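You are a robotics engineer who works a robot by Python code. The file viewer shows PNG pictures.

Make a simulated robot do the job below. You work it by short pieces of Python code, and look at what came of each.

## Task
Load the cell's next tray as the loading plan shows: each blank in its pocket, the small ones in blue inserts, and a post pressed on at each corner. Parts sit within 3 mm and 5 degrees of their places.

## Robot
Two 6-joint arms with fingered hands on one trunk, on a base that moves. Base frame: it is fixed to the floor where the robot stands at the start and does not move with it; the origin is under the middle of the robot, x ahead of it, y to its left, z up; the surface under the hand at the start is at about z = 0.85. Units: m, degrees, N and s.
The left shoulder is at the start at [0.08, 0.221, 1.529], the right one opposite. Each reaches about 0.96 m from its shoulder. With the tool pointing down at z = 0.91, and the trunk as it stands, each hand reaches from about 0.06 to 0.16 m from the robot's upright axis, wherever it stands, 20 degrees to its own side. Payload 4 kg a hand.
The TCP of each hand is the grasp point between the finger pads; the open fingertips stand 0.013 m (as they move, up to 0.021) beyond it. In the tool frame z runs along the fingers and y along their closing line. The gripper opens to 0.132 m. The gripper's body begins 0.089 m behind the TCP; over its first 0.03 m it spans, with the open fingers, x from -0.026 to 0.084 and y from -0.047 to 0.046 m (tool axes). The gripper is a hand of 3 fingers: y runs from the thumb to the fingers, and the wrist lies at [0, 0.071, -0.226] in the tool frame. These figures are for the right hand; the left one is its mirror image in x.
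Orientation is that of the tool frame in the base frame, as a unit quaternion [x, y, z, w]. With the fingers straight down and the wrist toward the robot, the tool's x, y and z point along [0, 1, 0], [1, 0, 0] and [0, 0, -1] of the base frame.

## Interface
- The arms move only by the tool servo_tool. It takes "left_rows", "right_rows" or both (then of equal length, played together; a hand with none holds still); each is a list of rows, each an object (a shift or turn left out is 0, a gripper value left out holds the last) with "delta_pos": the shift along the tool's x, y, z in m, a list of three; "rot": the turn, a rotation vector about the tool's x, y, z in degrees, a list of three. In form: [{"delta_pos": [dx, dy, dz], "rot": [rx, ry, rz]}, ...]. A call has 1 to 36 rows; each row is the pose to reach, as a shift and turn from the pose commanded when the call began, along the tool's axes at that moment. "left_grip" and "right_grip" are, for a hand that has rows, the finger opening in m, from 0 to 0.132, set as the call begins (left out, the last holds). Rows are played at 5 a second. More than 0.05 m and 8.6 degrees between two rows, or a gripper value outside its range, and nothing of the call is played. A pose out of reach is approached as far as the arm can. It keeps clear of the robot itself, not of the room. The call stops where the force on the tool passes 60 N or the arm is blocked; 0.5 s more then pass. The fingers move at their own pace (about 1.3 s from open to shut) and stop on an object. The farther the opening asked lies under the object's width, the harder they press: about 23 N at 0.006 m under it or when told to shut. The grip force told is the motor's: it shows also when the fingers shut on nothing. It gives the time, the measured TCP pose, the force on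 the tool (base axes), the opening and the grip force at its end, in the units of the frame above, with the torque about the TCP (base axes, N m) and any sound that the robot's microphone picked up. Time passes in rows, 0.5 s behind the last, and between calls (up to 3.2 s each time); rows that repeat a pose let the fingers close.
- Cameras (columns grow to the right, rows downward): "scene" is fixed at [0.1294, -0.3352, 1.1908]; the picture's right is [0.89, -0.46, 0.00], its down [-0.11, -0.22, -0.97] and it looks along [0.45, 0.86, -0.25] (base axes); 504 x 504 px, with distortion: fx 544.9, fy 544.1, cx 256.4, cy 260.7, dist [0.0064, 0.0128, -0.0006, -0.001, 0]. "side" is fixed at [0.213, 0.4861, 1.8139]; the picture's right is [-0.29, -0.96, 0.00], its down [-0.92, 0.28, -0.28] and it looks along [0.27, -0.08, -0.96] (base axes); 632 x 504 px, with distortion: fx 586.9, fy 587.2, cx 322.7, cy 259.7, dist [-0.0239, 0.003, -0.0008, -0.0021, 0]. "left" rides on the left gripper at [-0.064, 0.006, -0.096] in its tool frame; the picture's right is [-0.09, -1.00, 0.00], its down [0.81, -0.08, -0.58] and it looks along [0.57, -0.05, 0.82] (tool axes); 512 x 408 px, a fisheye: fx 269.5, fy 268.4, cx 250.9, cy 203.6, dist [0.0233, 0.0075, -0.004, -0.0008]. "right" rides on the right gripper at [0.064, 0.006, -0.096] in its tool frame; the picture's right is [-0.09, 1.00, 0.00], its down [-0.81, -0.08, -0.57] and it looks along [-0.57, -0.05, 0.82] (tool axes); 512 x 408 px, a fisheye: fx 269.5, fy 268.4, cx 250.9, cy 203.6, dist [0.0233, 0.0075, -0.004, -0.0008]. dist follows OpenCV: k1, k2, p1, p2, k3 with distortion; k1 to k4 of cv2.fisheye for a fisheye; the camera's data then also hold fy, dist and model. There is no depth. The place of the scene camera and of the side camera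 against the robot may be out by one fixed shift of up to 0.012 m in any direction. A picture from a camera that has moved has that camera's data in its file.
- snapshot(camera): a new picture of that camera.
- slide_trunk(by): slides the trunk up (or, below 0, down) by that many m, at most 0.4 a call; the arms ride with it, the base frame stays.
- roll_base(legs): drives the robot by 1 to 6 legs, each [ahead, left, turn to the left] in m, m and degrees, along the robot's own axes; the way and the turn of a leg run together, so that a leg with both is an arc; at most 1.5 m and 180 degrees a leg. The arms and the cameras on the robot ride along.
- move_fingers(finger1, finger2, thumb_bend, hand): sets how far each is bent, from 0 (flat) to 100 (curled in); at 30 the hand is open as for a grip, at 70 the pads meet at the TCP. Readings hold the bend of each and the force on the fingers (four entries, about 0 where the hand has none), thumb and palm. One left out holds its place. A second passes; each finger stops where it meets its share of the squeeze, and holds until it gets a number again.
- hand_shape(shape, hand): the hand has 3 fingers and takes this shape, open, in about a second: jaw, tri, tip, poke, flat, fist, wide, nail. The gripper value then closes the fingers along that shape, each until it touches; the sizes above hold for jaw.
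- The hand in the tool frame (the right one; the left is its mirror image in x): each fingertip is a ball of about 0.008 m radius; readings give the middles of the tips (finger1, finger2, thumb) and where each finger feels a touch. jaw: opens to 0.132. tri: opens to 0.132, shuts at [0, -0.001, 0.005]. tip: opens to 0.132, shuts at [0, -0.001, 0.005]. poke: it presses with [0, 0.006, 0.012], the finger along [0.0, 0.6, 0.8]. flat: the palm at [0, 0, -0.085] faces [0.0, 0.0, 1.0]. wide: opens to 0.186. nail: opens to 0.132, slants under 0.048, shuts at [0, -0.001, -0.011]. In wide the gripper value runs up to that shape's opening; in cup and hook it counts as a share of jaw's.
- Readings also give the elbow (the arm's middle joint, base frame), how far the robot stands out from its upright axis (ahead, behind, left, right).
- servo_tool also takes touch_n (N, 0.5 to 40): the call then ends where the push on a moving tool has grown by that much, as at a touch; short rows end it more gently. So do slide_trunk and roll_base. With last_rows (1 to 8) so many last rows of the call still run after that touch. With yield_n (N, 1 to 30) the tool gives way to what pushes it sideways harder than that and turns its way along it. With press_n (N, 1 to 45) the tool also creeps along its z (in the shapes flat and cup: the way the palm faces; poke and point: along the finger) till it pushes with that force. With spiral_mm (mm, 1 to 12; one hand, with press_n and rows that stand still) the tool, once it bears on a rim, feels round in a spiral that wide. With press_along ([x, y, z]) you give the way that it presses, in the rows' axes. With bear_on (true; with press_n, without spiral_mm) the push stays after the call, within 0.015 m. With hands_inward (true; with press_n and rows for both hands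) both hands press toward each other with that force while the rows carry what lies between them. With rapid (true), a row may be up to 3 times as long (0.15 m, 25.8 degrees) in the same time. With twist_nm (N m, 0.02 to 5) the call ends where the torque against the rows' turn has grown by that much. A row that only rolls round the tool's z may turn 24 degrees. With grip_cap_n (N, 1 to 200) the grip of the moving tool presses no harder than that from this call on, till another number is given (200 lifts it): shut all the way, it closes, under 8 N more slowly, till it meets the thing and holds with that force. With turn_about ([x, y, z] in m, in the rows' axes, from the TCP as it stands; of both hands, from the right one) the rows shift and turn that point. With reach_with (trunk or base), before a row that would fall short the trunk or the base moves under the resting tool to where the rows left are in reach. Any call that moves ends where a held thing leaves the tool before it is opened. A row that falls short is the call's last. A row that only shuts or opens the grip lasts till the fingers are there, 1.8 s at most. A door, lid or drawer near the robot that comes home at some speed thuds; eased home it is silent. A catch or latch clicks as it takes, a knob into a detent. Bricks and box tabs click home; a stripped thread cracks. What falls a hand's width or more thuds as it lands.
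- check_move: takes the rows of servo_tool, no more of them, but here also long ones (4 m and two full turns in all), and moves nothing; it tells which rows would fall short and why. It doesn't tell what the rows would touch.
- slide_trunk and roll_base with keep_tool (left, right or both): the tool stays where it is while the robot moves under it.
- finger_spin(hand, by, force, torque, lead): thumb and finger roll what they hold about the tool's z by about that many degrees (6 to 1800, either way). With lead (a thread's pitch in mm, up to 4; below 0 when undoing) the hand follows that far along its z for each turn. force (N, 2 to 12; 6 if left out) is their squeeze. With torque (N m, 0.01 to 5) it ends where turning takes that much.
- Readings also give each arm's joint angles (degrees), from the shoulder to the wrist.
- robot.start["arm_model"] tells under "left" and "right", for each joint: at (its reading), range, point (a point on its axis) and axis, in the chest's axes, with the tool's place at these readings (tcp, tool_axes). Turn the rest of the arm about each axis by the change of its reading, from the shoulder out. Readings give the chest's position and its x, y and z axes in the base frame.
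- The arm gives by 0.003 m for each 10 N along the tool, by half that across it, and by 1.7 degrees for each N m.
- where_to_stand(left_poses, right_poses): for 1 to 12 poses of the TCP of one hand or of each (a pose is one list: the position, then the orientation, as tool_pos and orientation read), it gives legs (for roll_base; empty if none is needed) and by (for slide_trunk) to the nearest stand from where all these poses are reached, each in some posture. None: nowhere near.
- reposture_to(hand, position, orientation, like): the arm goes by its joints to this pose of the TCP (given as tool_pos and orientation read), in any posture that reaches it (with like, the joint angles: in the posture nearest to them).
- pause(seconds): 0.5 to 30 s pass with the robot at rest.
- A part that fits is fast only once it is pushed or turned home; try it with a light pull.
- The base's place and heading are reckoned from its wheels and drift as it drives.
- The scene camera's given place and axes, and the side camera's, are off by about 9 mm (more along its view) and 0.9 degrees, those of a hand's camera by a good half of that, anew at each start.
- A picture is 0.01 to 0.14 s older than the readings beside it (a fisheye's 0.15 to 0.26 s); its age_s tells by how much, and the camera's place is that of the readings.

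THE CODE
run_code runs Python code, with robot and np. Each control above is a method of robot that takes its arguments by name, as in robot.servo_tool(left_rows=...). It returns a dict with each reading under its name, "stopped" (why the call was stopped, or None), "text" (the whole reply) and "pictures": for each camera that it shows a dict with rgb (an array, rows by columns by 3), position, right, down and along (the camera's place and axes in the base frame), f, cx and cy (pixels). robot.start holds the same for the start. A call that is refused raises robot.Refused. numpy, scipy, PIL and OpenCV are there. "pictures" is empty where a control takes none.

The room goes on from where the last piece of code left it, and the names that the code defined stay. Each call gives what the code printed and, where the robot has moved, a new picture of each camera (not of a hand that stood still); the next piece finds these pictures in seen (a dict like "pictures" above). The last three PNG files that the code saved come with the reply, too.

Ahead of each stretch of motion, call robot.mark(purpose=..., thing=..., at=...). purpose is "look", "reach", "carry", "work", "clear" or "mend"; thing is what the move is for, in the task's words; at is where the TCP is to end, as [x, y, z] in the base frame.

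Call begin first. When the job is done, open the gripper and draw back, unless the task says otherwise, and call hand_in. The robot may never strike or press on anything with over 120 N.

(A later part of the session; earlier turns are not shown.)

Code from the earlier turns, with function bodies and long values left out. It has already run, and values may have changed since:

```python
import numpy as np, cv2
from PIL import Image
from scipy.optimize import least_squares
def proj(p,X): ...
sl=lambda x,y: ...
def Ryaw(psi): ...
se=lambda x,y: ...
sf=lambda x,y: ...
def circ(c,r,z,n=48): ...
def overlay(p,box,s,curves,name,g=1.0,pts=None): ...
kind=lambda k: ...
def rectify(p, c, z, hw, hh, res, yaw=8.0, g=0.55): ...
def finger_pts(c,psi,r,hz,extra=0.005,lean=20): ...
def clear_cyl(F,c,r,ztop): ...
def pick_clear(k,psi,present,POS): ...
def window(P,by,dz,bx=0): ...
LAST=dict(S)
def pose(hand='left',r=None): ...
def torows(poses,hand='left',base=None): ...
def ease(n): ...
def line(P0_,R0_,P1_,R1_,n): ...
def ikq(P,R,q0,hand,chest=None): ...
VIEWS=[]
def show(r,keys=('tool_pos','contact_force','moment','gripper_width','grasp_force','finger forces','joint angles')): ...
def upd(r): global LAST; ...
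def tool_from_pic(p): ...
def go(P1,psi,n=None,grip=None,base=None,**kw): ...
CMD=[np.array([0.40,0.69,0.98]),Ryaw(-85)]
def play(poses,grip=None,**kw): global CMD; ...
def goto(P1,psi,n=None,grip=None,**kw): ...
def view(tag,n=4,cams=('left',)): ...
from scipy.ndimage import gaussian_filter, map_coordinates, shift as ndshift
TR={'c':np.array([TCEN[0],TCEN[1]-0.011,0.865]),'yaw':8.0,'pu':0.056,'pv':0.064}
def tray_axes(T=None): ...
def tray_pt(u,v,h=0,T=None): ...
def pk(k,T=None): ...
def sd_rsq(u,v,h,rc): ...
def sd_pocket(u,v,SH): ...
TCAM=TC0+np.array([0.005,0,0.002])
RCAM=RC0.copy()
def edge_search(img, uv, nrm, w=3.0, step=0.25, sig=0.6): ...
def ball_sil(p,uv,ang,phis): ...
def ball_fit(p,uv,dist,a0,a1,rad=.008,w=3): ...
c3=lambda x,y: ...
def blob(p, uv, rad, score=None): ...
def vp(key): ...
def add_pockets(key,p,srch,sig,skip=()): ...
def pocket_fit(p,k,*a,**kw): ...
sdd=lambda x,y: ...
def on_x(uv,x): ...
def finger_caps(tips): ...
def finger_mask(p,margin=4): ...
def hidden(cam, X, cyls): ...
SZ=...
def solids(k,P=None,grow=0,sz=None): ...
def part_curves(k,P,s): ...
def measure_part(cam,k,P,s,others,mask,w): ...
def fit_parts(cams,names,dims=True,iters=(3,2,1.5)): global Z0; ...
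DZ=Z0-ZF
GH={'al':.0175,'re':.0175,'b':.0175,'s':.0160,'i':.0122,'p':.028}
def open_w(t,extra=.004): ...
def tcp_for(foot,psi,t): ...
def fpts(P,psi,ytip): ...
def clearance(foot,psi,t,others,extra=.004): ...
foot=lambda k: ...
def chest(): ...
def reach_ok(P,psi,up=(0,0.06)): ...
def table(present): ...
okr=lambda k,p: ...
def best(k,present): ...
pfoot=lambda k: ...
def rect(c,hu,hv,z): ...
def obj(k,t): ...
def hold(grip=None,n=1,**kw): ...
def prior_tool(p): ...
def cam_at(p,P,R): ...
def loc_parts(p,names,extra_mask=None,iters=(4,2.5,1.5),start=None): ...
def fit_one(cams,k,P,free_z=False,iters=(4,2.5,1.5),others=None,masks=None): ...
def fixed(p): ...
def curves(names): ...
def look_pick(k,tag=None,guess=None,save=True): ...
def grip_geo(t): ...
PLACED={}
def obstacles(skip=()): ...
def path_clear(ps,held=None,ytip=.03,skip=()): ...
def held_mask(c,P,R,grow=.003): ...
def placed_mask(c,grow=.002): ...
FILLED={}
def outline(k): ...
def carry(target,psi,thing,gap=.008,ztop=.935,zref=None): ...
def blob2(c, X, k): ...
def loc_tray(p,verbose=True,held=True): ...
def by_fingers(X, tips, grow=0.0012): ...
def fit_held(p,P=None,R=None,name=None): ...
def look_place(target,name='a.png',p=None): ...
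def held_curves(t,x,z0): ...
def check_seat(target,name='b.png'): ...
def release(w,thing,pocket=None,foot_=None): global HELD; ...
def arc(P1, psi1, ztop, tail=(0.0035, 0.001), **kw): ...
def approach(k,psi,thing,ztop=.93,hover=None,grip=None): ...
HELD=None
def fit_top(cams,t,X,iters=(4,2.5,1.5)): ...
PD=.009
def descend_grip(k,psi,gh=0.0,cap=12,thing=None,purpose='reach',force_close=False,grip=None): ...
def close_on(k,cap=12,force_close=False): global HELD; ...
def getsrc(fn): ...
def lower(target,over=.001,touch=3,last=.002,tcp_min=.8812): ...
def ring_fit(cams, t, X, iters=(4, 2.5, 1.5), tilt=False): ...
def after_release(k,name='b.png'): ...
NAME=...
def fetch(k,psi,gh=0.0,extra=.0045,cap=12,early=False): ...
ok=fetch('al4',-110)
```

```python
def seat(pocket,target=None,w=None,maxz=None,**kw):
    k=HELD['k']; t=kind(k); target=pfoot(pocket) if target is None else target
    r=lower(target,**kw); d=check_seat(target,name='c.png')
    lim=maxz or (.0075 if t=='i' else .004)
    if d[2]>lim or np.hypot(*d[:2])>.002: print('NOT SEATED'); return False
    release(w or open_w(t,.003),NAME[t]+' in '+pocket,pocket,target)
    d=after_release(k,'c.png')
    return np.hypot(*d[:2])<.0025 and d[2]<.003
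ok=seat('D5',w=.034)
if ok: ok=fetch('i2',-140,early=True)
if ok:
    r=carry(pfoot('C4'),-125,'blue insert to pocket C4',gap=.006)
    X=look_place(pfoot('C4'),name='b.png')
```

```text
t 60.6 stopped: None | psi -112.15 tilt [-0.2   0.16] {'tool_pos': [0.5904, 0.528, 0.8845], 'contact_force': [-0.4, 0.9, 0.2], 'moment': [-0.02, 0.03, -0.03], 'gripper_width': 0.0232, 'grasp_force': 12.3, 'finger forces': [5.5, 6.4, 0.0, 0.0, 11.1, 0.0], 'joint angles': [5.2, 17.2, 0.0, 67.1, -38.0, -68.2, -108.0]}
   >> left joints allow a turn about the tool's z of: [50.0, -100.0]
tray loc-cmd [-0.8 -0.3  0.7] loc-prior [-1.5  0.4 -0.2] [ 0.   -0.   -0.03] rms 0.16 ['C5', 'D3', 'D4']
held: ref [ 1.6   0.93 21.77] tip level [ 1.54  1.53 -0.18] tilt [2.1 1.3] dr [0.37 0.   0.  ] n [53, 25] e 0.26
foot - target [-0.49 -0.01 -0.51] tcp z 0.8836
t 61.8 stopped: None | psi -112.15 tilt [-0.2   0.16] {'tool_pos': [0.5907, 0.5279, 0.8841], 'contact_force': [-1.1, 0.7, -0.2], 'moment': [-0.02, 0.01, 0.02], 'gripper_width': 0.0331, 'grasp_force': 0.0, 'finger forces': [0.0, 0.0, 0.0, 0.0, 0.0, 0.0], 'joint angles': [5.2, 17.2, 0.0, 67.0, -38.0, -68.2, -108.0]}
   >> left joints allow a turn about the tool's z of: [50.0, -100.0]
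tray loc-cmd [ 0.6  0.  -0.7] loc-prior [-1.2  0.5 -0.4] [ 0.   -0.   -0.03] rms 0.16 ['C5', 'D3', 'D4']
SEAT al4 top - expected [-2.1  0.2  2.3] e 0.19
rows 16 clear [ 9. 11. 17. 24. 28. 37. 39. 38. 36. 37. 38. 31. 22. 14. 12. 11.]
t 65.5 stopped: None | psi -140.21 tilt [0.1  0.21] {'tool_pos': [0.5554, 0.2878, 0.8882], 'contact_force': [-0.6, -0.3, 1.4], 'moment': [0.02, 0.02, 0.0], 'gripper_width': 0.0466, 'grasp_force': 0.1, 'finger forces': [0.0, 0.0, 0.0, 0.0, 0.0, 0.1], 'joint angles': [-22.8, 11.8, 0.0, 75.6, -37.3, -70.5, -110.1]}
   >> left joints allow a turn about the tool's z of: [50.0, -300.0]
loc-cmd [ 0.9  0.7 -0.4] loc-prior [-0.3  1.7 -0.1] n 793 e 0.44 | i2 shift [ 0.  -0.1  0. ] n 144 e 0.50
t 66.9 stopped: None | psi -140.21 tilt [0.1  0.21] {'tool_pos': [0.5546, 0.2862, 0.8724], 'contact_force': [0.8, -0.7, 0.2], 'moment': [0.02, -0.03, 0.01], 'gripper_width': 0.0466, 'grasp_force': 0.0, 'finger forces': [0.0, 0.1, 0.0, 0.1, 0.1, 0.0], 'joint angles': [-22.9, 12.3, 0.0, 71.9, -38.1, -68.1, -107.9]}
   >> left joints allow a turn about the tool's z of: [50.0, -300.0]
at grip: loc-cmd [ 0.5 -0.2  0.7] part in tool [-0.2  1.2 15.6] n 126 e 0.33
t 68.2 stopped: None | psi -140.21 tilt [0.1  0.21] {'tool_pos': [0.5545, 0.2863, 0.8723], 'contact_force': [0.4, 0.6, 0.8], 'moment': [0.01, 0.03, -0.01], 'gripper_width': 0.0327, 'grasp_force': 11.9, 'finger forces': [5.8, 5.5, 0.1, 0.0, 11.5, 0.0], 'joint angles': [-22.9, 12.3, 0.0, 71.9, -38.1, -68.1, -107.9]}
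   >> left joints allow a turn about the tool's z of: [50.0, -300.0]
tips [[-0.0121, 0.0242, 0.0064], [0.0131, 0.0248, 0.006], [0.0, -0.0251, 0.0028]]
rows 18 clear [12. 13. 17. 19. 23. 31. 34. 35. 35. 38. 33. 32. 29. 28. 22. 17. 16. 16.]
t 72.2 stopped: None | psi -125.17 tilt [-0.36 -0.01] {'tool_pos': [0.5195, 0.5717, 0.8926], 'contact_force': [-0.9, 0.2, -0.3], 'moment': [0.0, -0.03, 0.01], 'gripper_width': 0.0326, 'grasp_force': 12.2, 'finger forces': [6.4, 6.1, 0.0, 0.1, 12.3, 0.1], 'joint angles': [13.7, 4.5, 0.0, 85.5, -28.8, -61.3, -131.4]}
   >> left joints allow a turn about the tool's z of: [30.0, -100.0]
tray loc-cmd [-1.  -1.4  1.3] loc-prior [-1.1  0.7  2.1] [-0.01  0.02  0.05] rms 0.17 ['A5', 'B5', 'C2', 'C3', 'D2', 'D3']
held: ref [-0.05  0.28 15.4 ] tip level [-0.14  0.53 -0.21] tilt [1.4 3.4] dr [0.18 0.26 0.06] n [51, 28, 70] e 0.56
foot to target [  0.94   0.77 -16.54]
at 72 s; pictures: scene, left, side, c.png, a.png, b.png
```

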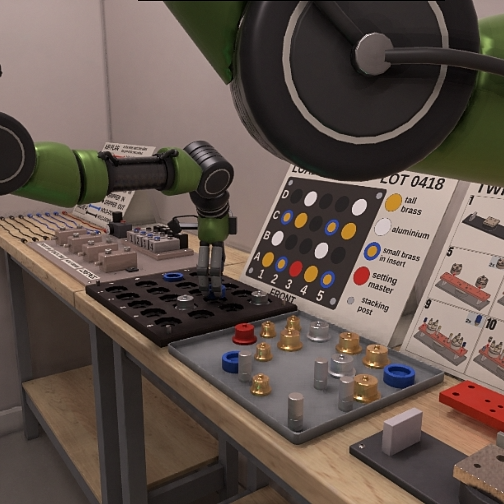

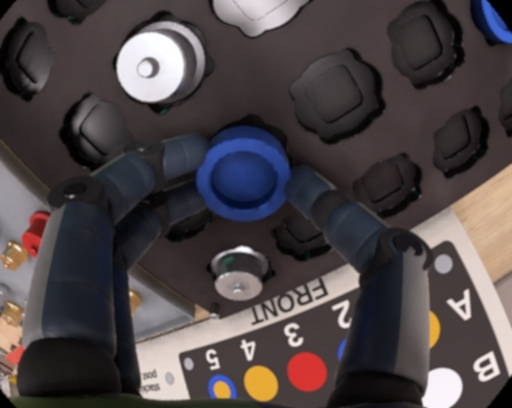

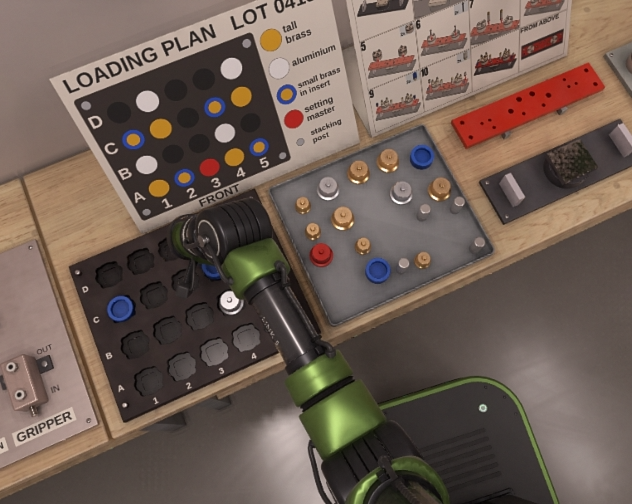

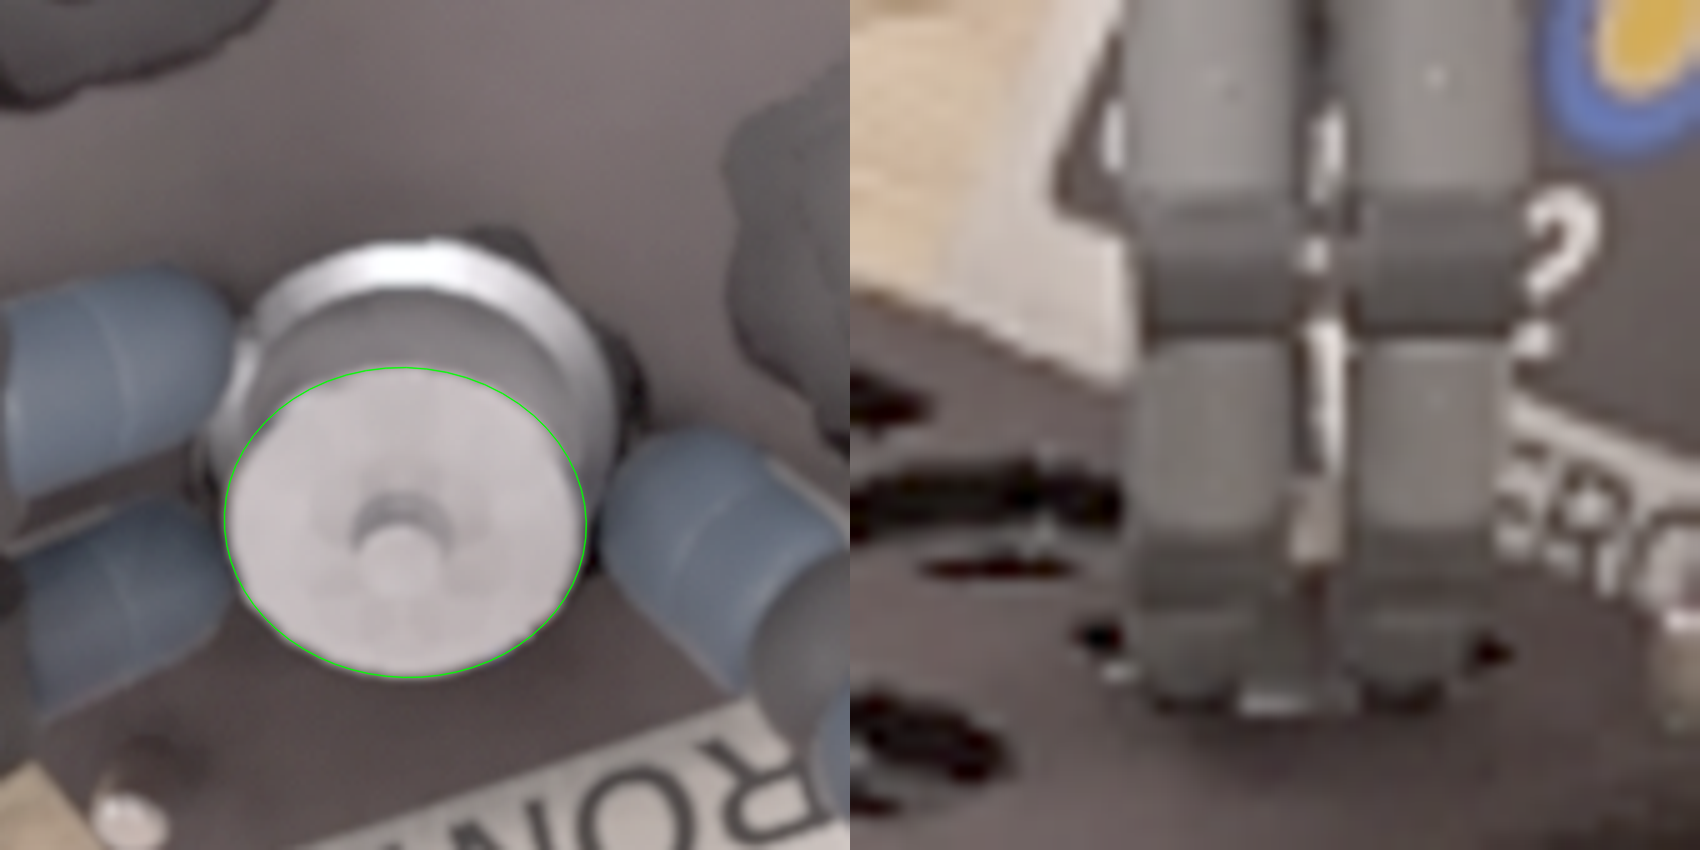

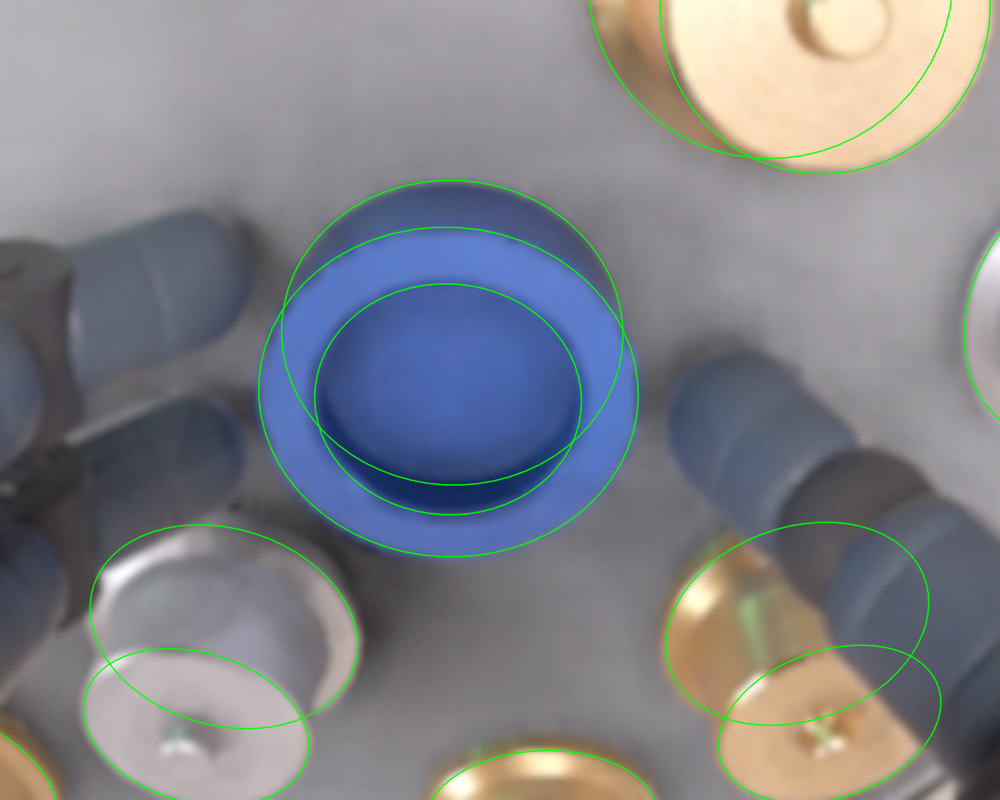

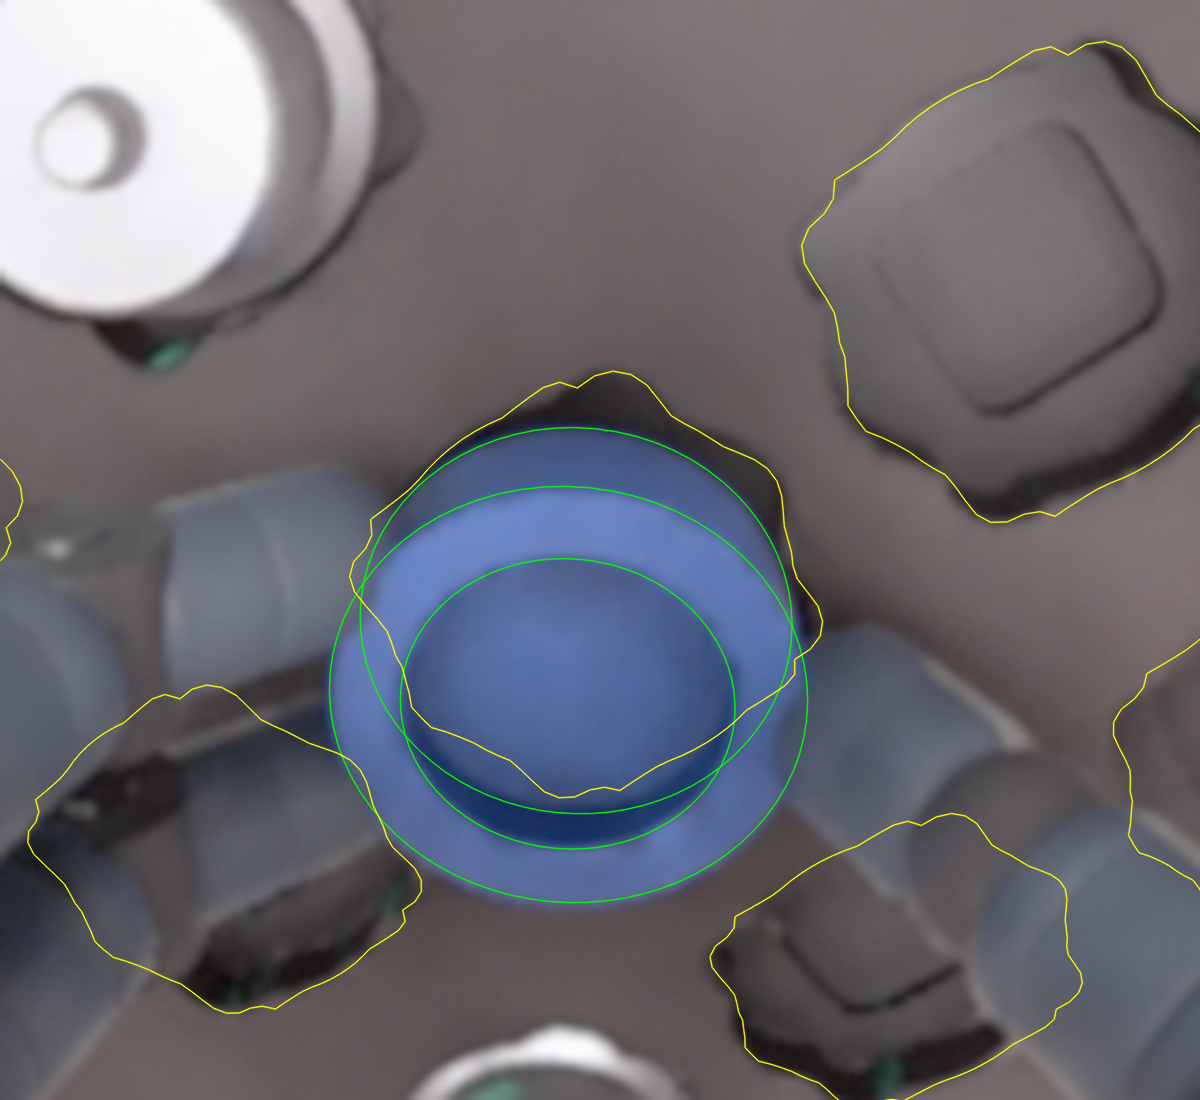

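```python
GH['i']=.012
for t in ('al','b','re'): GH[t]=.0182
GH['s']=.0158
ok=seat('C4',w=.043,tcp_min=.8815)
if ok: ok=fetch('s3',-100)
G2=view('g2',3,('left','scene','side')); 
if ok:
    cs=fit_held(G2['left']); overlay(posed(G2['left'],TCAM,RCAM),(160,100,330,240),6,[(np.r_[C,C[:1]],(0,255,0)) for C in cs],'b.png',.6)
for k in PLACED:
    t=kind(k); top=PLACED[k]+[0,0,SZ[t][1]+DZ]; X,tl,e,cs=ring_fit([fixed(G2['scene']),fixed(G2['side'])],t,top); print(k,((X-top)*1000).round(1),round(e,2))
```

```text
t 74.4 stopped: stopped in row 7 (left hand): the force on the tool changed by as much as was asked; the commanded pose now lies on the row's line, as far along as the tool got | psi -125.17 tilt [-0.36 -0.01] {'tool_pos': [0.5197, 0.5729, 0.8829], 'contact_force': [0.1, 0.0, 0.5], 'moment': [0.0, 0.04, 0.02], 'gripper_width': 0.0326, 'grasp_force': 11.8, 'finger forces': [6.6, 6.1, 0.0, 0.0, 12.7, 0.0], 'joint angles': [13.8, 4.9, 0.0, 83.2, -29.3, -59.6, -130.4]}
   >> left joints allow a turn about the tool's z of: [30.0, -110.0] | stopped in row 7 (left hand): the force on the tool changed by as much as was asked; the commanded pose now lies on the row's line, as far along as the tool got
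tray loc-cmd [ 0.2 -0.1  1.4] loc-prior [-0.9 -0.1 -0.5] [-0.   -0.    0.03] rms 0.30 ['B5', 'C2', 'C3', 'D2', 'D3', 'D4[ 1. -0.]']
held: ref [-0.09  0.45 15.36] tip level [-0.18  0.54 -0.25] tilt [0.5 3.3] dr [0.2  0.3  0.07] n [53, 26, 69] e 0.56
foot - target [ 0.08 -0.25  5.19] tcp z 0.8829
t 75.6 stopped: None | psi -125.17 tilt [-0.29 -0.15] {'tool_pos': [0.5196, 0.5729, 0.8831], 'contact_force': [0.6, -0.6, -0.5], 'moment': [0.01, 0.04, 0.01], 'gripper_width': 0.0407, 'grasp_force': 0.1, 'finger forces': [0.0, 0.0, 0.0, 0.1, 0.0, 0.0], 'joint angles': [13.8, 5.0, 0.0, 83.2, -29.3, -59.6, -130.5]}
   >> left joints allow a turn about the tool's z of: [30.0, -110.0]
tray loc-cmd [-0.   0.2  0.3] loc-prior [-0.8  0.1 -0.5] [-0.    0.    0.04] rms 0.28 ['B5', 'C2', 'C3', 'D2', 'D3', 'D4']
SEAT i2 top - expected [-0.7  1.   1.3] e 0.41
rows 16 clear [ 2.  9. 19. 29. 38. 42. 47. 37. 36. 37. 34. 33. 28. 22. 20. 19.]
t 79.2 stopped: None | psi -100.21 tilt [-0.34  0.03] {'tool_pos': [0.4884, 0.3273, 0.8974], 'contact_force': [0.3, 0.5, -0.1], 'moment': [-0.06, 0.0, -0.03], 'gripper_width': 0.041, 'grasp_force': 0.1, 'finger forces': [0.1, 0.0, 0.0, 0.1, 0.0, 0.1], 'joint angles': [-22.1, 7.1, 0.0, 82.9, -39.4, -97.6, -81.0]}
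   >> left joints allow a turn about the tool's z of: [80.0, -30.0]
loc-cmd [ 1.3  1.6 -0.5] loc-prior [1.1 1.8 0.1] n 677 e 0.40 | s3 shift [-0.  -0.2  0. ] n 92 e 0.27
t 80.7 stopped: None | psi -100.21 tilt [-0.34  0.03] {'tool_pos': [0.488, 0.3261, 0.874], 'contact_force': [0.7, 0.0, 0.0], 'moment': [0.01, 0.01, 0.01], 'gripper_width': 0.0272, 'grasp_force': 0.0, 'finger forces': [0.0, 0.0, 0.0, 0.0, 0.0, 0.1], 'joint angles': [-22.3, 7.6, 0.0, 78.3, -39.1, -94.6, -78.3]}
   >> left joints allow a turn about the tool's z of: [80.0, -40.0]
at grip: loc-cmd [-0.7 -0.8 -0.2] part in tool [ 0.9  0.7 17.6] n 78 e 0.40
t 82.0 stopped: None | psi -100.21 tilt [-0.34  0.03] {'tool_pos': [0.488, 0.3264, 0.8739], 'contact_force': [0.6, 0.5, 0.8], 'moment': [0.01, 0.02, 0.0], 'gripper_width': 0.015, 'grasp_force': 9.0, 'finger forces': [2.8, 4.1, 0.0, 0.1, 6.7, 0.0], 'joint angles': [-22.3, 7.6, 0.0, 78.3, -39.1, -94.5, -78.2]}
   >> left joints allow a turn about the tool's z of: [80.0, -40.0]
tips [[-0.0119, 0.0138, 0.0045], [0.0118, 0.0144, 0.0048], [-0.0002, -0.0157, 0.0038]]
held: ref [ 0.58  0.9  17.65] tip level [0.56 1.15 0.07] tilt [1.1 0.5] dr [-0.04 -0.1   0.  ] n [55, 17] e 0.28
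al1 [ 0.4 -0.1 -0.4] 0.13
i4 [-0.6 -0.1  1.2] 0.18
al4 [ 0.1 -0.3 -1.5] 0.14
i2 [-0.2  0.7  0.5] 0.21
at 82 s; pictures: scene, left, side, c.png, a.png, b.png
```

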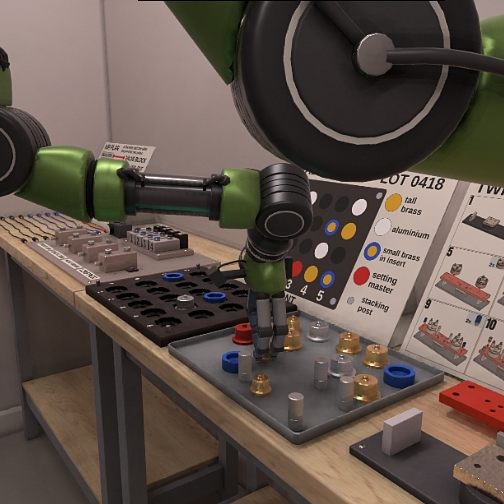

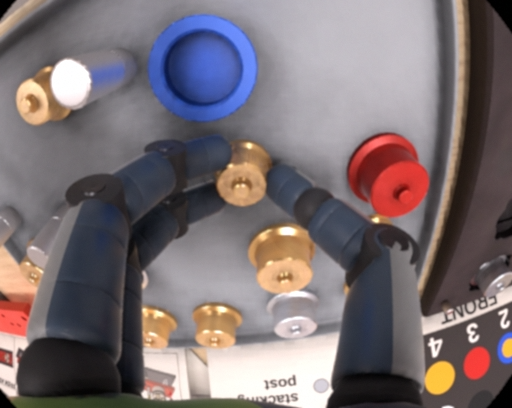

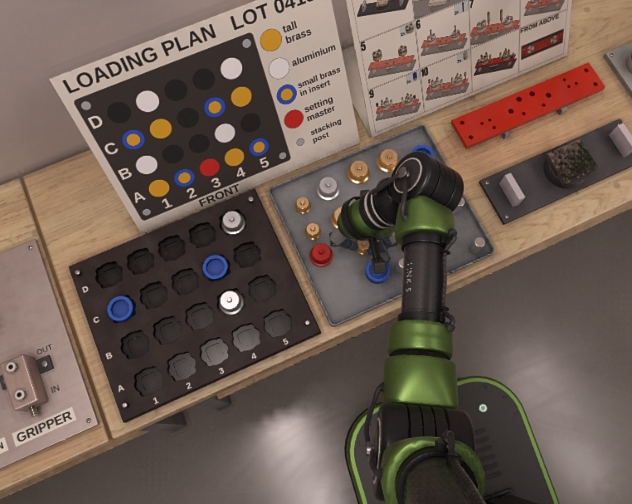

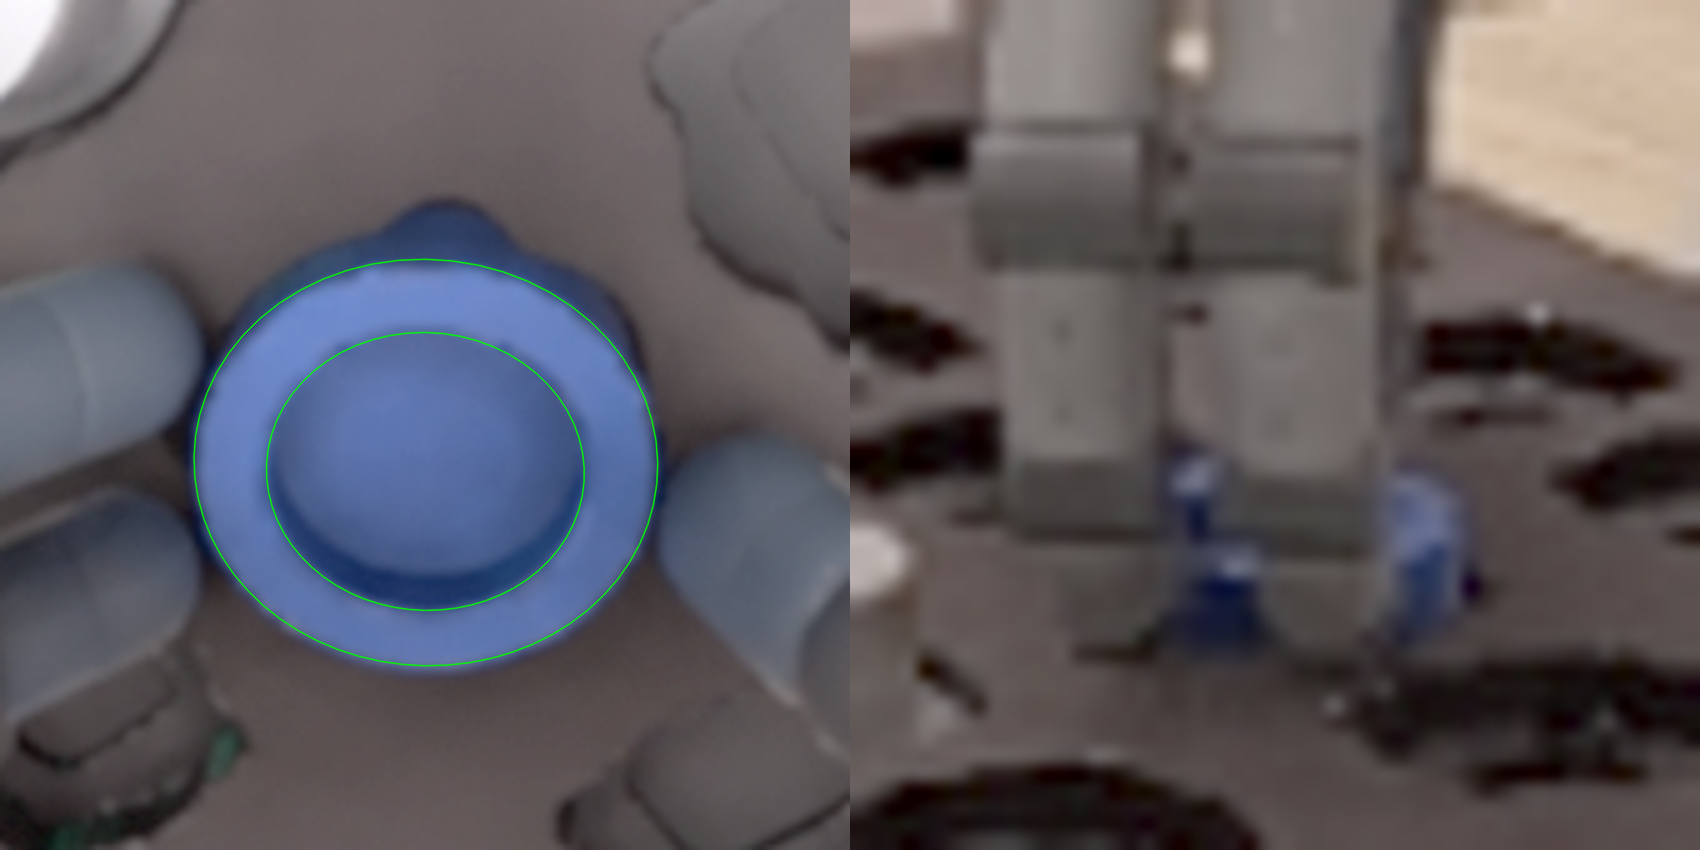

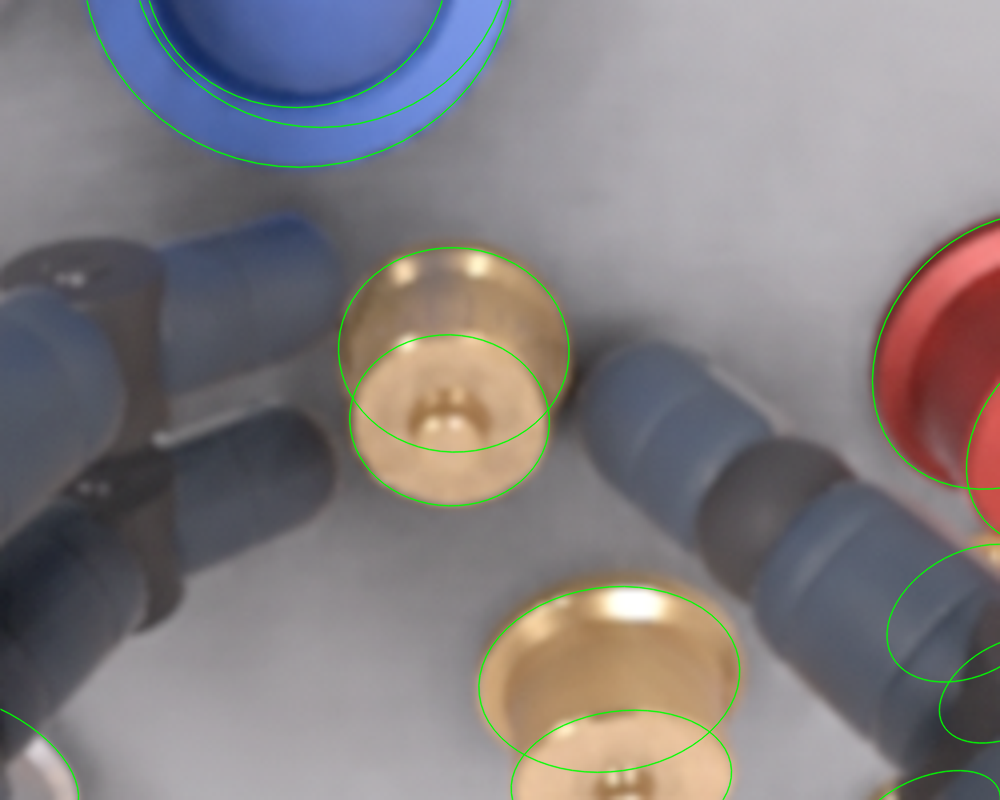

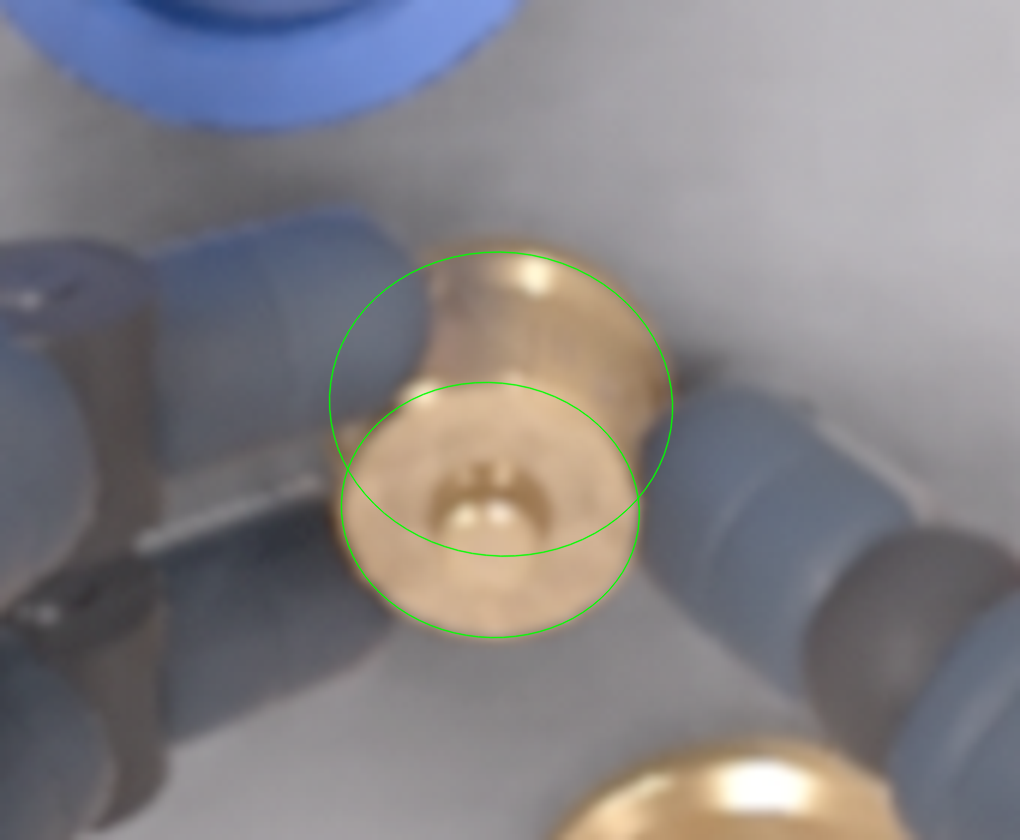

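```python
BORE=.0068; ITOP=lambda:TR['c'][2]-PD+.0168
def insert_centre(p,pocket,held=True):
    P,R=p['est']; c=cam_at(p,P,R); X=np.r_[pk(pocket)[:2],ITOP()]; m=held_mask(c,P,R,.001) if held and HELD else np.zeros((408,512),bool); x=np.zeros(4); rs=[SZ['i'][0],SZ['i'][4]]
    cs=lambda x:[circ(X+[x[0],x[1],0],r+x[2+j],X[2],72)[:-1] for j,r in enumerate(rs)]
    for w in (3.5,2.2,1.5):
        M=[]
        for j,C in enumerate(cs(x)):
            uv=proj(c,C); tg=np.roll(uv,-1,0)-np.roll(uv,1,0); N=np.c_[tg[:,1],-tg[:,0]]; N/=np.linalg.norm(N,axis=1)[:,None]
            off,st=edge_search(c['rgb'],uv,N,w); g=(np.abs(off)<w-.2)&(st>.12)&~by_fingers((C-P)@R,p['tips'],.0015)&~m[uv[:,1].round().astype(int),uv[:,0].round().astype(int)]
            M.append((j,np.where(g)[0],(uv+off[:,None]*N)[g],N[g],np.minimum(st[g]/.5,1)))
        def res(x): C=cs(x); return np.concatenate([x[:2]/.0006,x[2:]/.0002]+[((proj(c,C[j][i])-q)*N).sum(1)*wt/1.0 for j,i,q,N,wt in M if len(i)])
        s=least_squares(res,x,loss='soft_l1',x_scale=.001); x=s.x
    print('insert in',pocket,'off',(x*1000).round(2),'n',[len(q[1]) for q in M],'e %.2f'%np.median(np.abs(s.fun)))
    return X+[x[0],x[1],0],cs(x)
def look_small(pocket,name='b.png'):
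    p=view('p_'+HELD['k'],4)['left']; P,R=loc_tray(p); cs=fit_held(p); c=cam_at(p,P,R); X=P+R@HELD['rel']
    HELD['X']=X; HELD['pic']=p; CMD[0]=P.copy()
    a,ci=insert_centre(p,pocket); b,_=insert_centre([v for v in VIEWS if v['tag']=='rel_'+FILLED[pocket] and v['cam']=='left'][-1],pocket,False)
    T=(a+b)/2-[0,0,BORE]; print('foot to target',((T-X+[0,0,DZ])*1000).round(2))
    overlay(c,(160,80,330,240),6,[(np.r_[C,C[:1]]@R.T+P,(0,255,0)) for C in cs]+[(np.r_[C,C[:1]],(255,255,0)) for C in ci],name,.55)
    return T
r=carry(pk('C1'),-112,'small brass blank to the insert in C1',gap=.008,zref=ITOP(),ztop=.936)
T=look_small('C1')
```

```text
rows 21 clear [ 7. 11. 16. 19. 28. 30. 33. 34. 37. 33. 28. 28. 29. 39. 39. 37. 30. 21. 12.  9.  8.]
t 87.3 stopped: None | psi -112.01 tilt [-0.07  0.25] {'tool_pos': [0.4954, 0.7386, 0.9036], 'contact_force': [0.0, -0.7, -0.9], 'moment': [-0.03, 0.0, -0.03], 'gripper_width': 0.0144, 'grasp_force': 11.8, 'finger forces': [5.5, 6.1, 0.0, 0.0, 9.9, 0.0], 'joint angles': [33.2, 13.0, 0.0, 76.4, -25.8, -57.3, -137.6]}
   >> left joints allow a turn about the tool's z of: [20.0, -320.0]
tray loc-cmd [-0.7 -0.9 -0.5] loc-prior [-1.2  0.8  0.5] [-0.04  0.01  0.01] rms 0.34 ['B1', 'B2', 'B3', 'D1', 'D2', 'LC']
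held: ref [ 0.35  0.22 17.46] tip level [ 0.32  1.73 -0.03] tilt [6.9 1.2] dr [ 0.22 -0.05  0.  ] n [54, 19] e 0.36
insert in C1 off [-0.64  0.95  0.07  0.39] n [30, 26] e 0.19
insert in C1 off [-0.75  0.8   0.2  -0.05] n [72, 70] e 0.55
foot to target [ -0.04   1.06 -14.54]
at 87 s; pictures: scene, left, side, b.png
```

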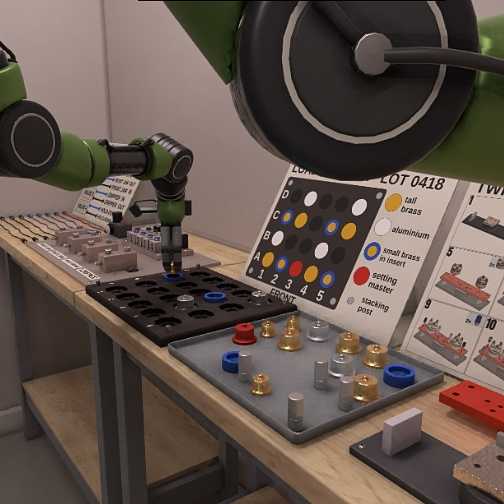

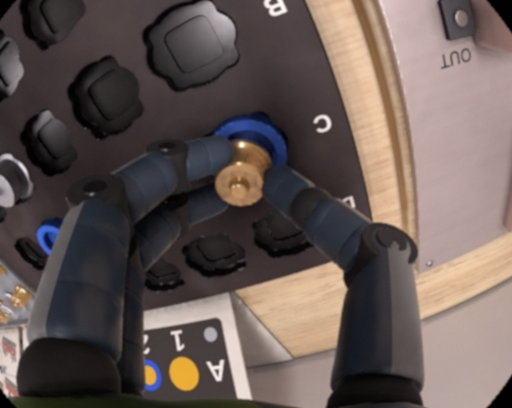

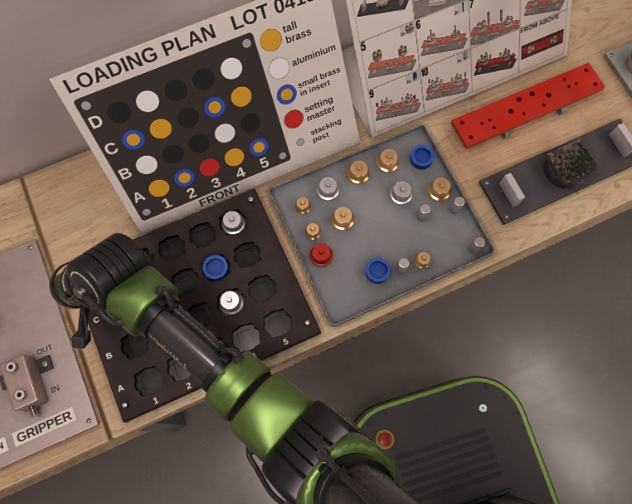

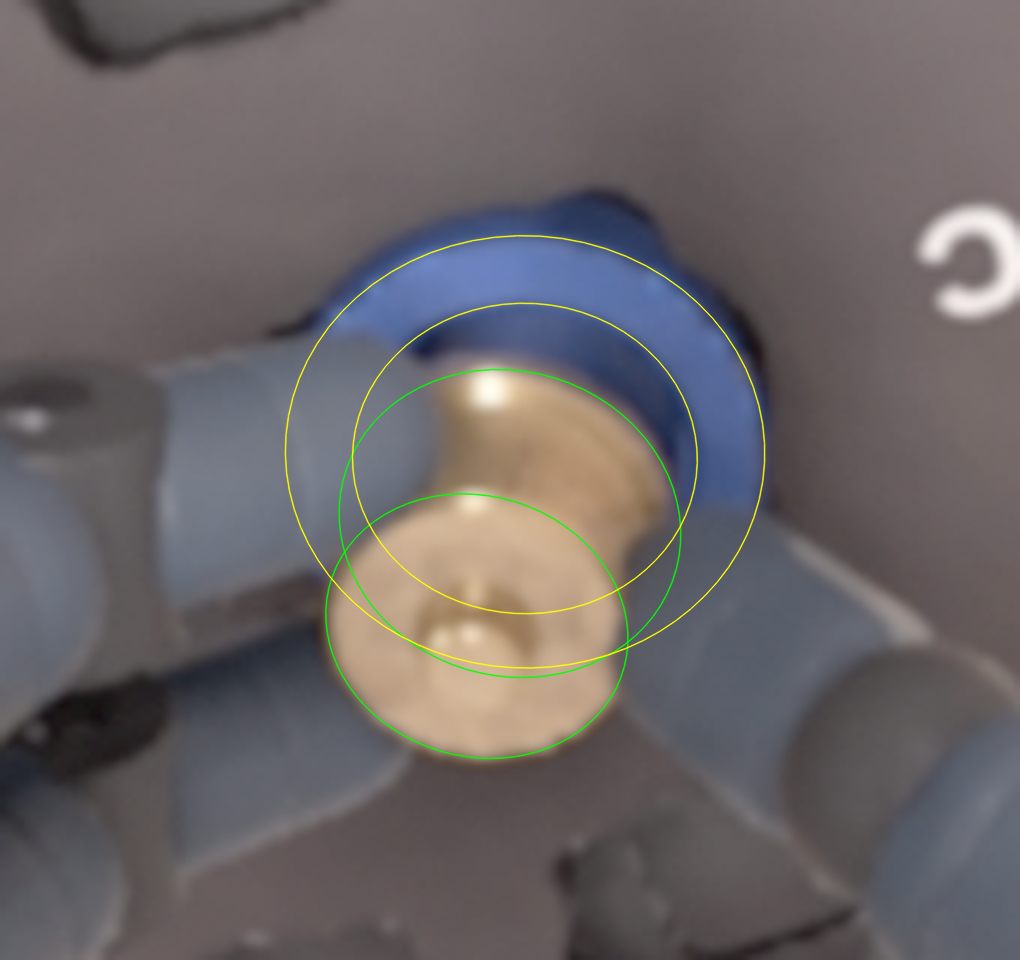

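```python
def edge_search(img,uv,nrm,w=3.0,step=0.25,sig=0.6):
    t=np.arange(-w-1,w+1+1e-9,step); P=uv[:,None,:]+t[None,:,None]*nrm[:,None,:]
    x0,y0=np.maximum(P.reshape(-1,2).min(0).astype(int)-6,0); x1,y1=P.reshape(-1,2).max(0).astype(int)+7
    f=img[y0:y1,x0:x1].astype(float)/18
    f=np.stack([f@[.299,.587,.114]*1.73,(f[...,2]-f[...,1])*.45,(f[...,0]-f[...,1])*.45],-1)
    prof=np.stack([map_coordinates(f[...,c],[P[...,1]-y0,P[...,0]-x0],order=3,mode='nearest') for c in range(3)],-1)
    g=np.linalg.norm(gaussian_filter(prof,(0,sig/step,0),order=(0,1,0)),axis=-1)/step
    g[:,np.abs(t)>w]=0; i=np.clip(g.argmax(1),1,len(t)-2); r=np.arange(len(uv))
    a,b,c=g[r,i-1],g[r,i],g[r,i+1]; off=t[i]+step*np.clip(.5*(a-c)/np.where(a-2*b+c==0,-1,a-2*b+c),-1,1)
    return off,b
HELD.pop('x'); fit_held(G2['left']); HELD.pop('x')
def look_small(pocket,name='b.png',p=None):
    p=p or view('p_'+HELD['k'],4)['left']; P,R=loc_tray(p); cs=fit_held(p); c=cam_at(p,P,R); X=P+R@HELD['rel']
    HELD['X']=X; HELD['pic']=p; CMD[0]=P.copy()
    a,ci=insert_centre(p,pocket); b,_=insert_centre([v for v in VIEWS if v['tag']=='rel_'+FILLED[pocket] and v['cam']=='left'][-1],pocket,False)
    T=(a+b)/2-[0,0,BORE]; print('foot to target',((T-X+[0,0,DZ])*1000).round(2))
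    overlay(c,(160,80,330,240),6,[(np.r_[C,C[:1]]@R.T+P,(0,255,0)) for C in cs]+[(np.r_[C,C[:1]],(255,255,0)) for C in ci],name,.9)
    return T
T=look_small('C1',p=HELD['pic'])
print(LAST['left_fingertips'])
a=overlay(G2['left'],(195,125,295,220),8,[],None,1.0); b=overlay(HELD['pic'],(195,125,295,220),8,[],None,1.0); Image.fromarray(np.hstack([a,b])).save('a.png')
```

```text
held: ref [ 0.63  0.95 17.68] tip level [0.61 1.11 0.1 ] tilt [0.7 0.5] dr [-0.15 -0.1   0.  ] n [55, 19] e 0.27
tray loc-cmd [0. 0. 0.] loc-prior [-1.2  0.8  0.5] [-0.04  0.01  0.01] rms 0.34 ['B1', 'B2', 'B3', 'D1', 'D2', 'LC']
held: ref [ 0.4   0.4  17.57] tip level [0.35 1.75 0.07] tilt [6.1 1.6] dr [ 0.09 -0.2   0.  ] n [54, 19] e 0.27
insert in C1 off [-0.58  0.86  0.    0.58] n [28, 27] e 0.12
insert in C1 off [-0.74  0.8   0.03  0.05] n [72, 71] e 0.51
foot to target [  0.02   1.2  -14.43]
[[-0.0119, 0.0133, 0.0046], [0.0118, 0.0144, 0.0048], [0.0001, -0.0157, 0.0034]]
at 87 s; pictures: b.png, a.png
```

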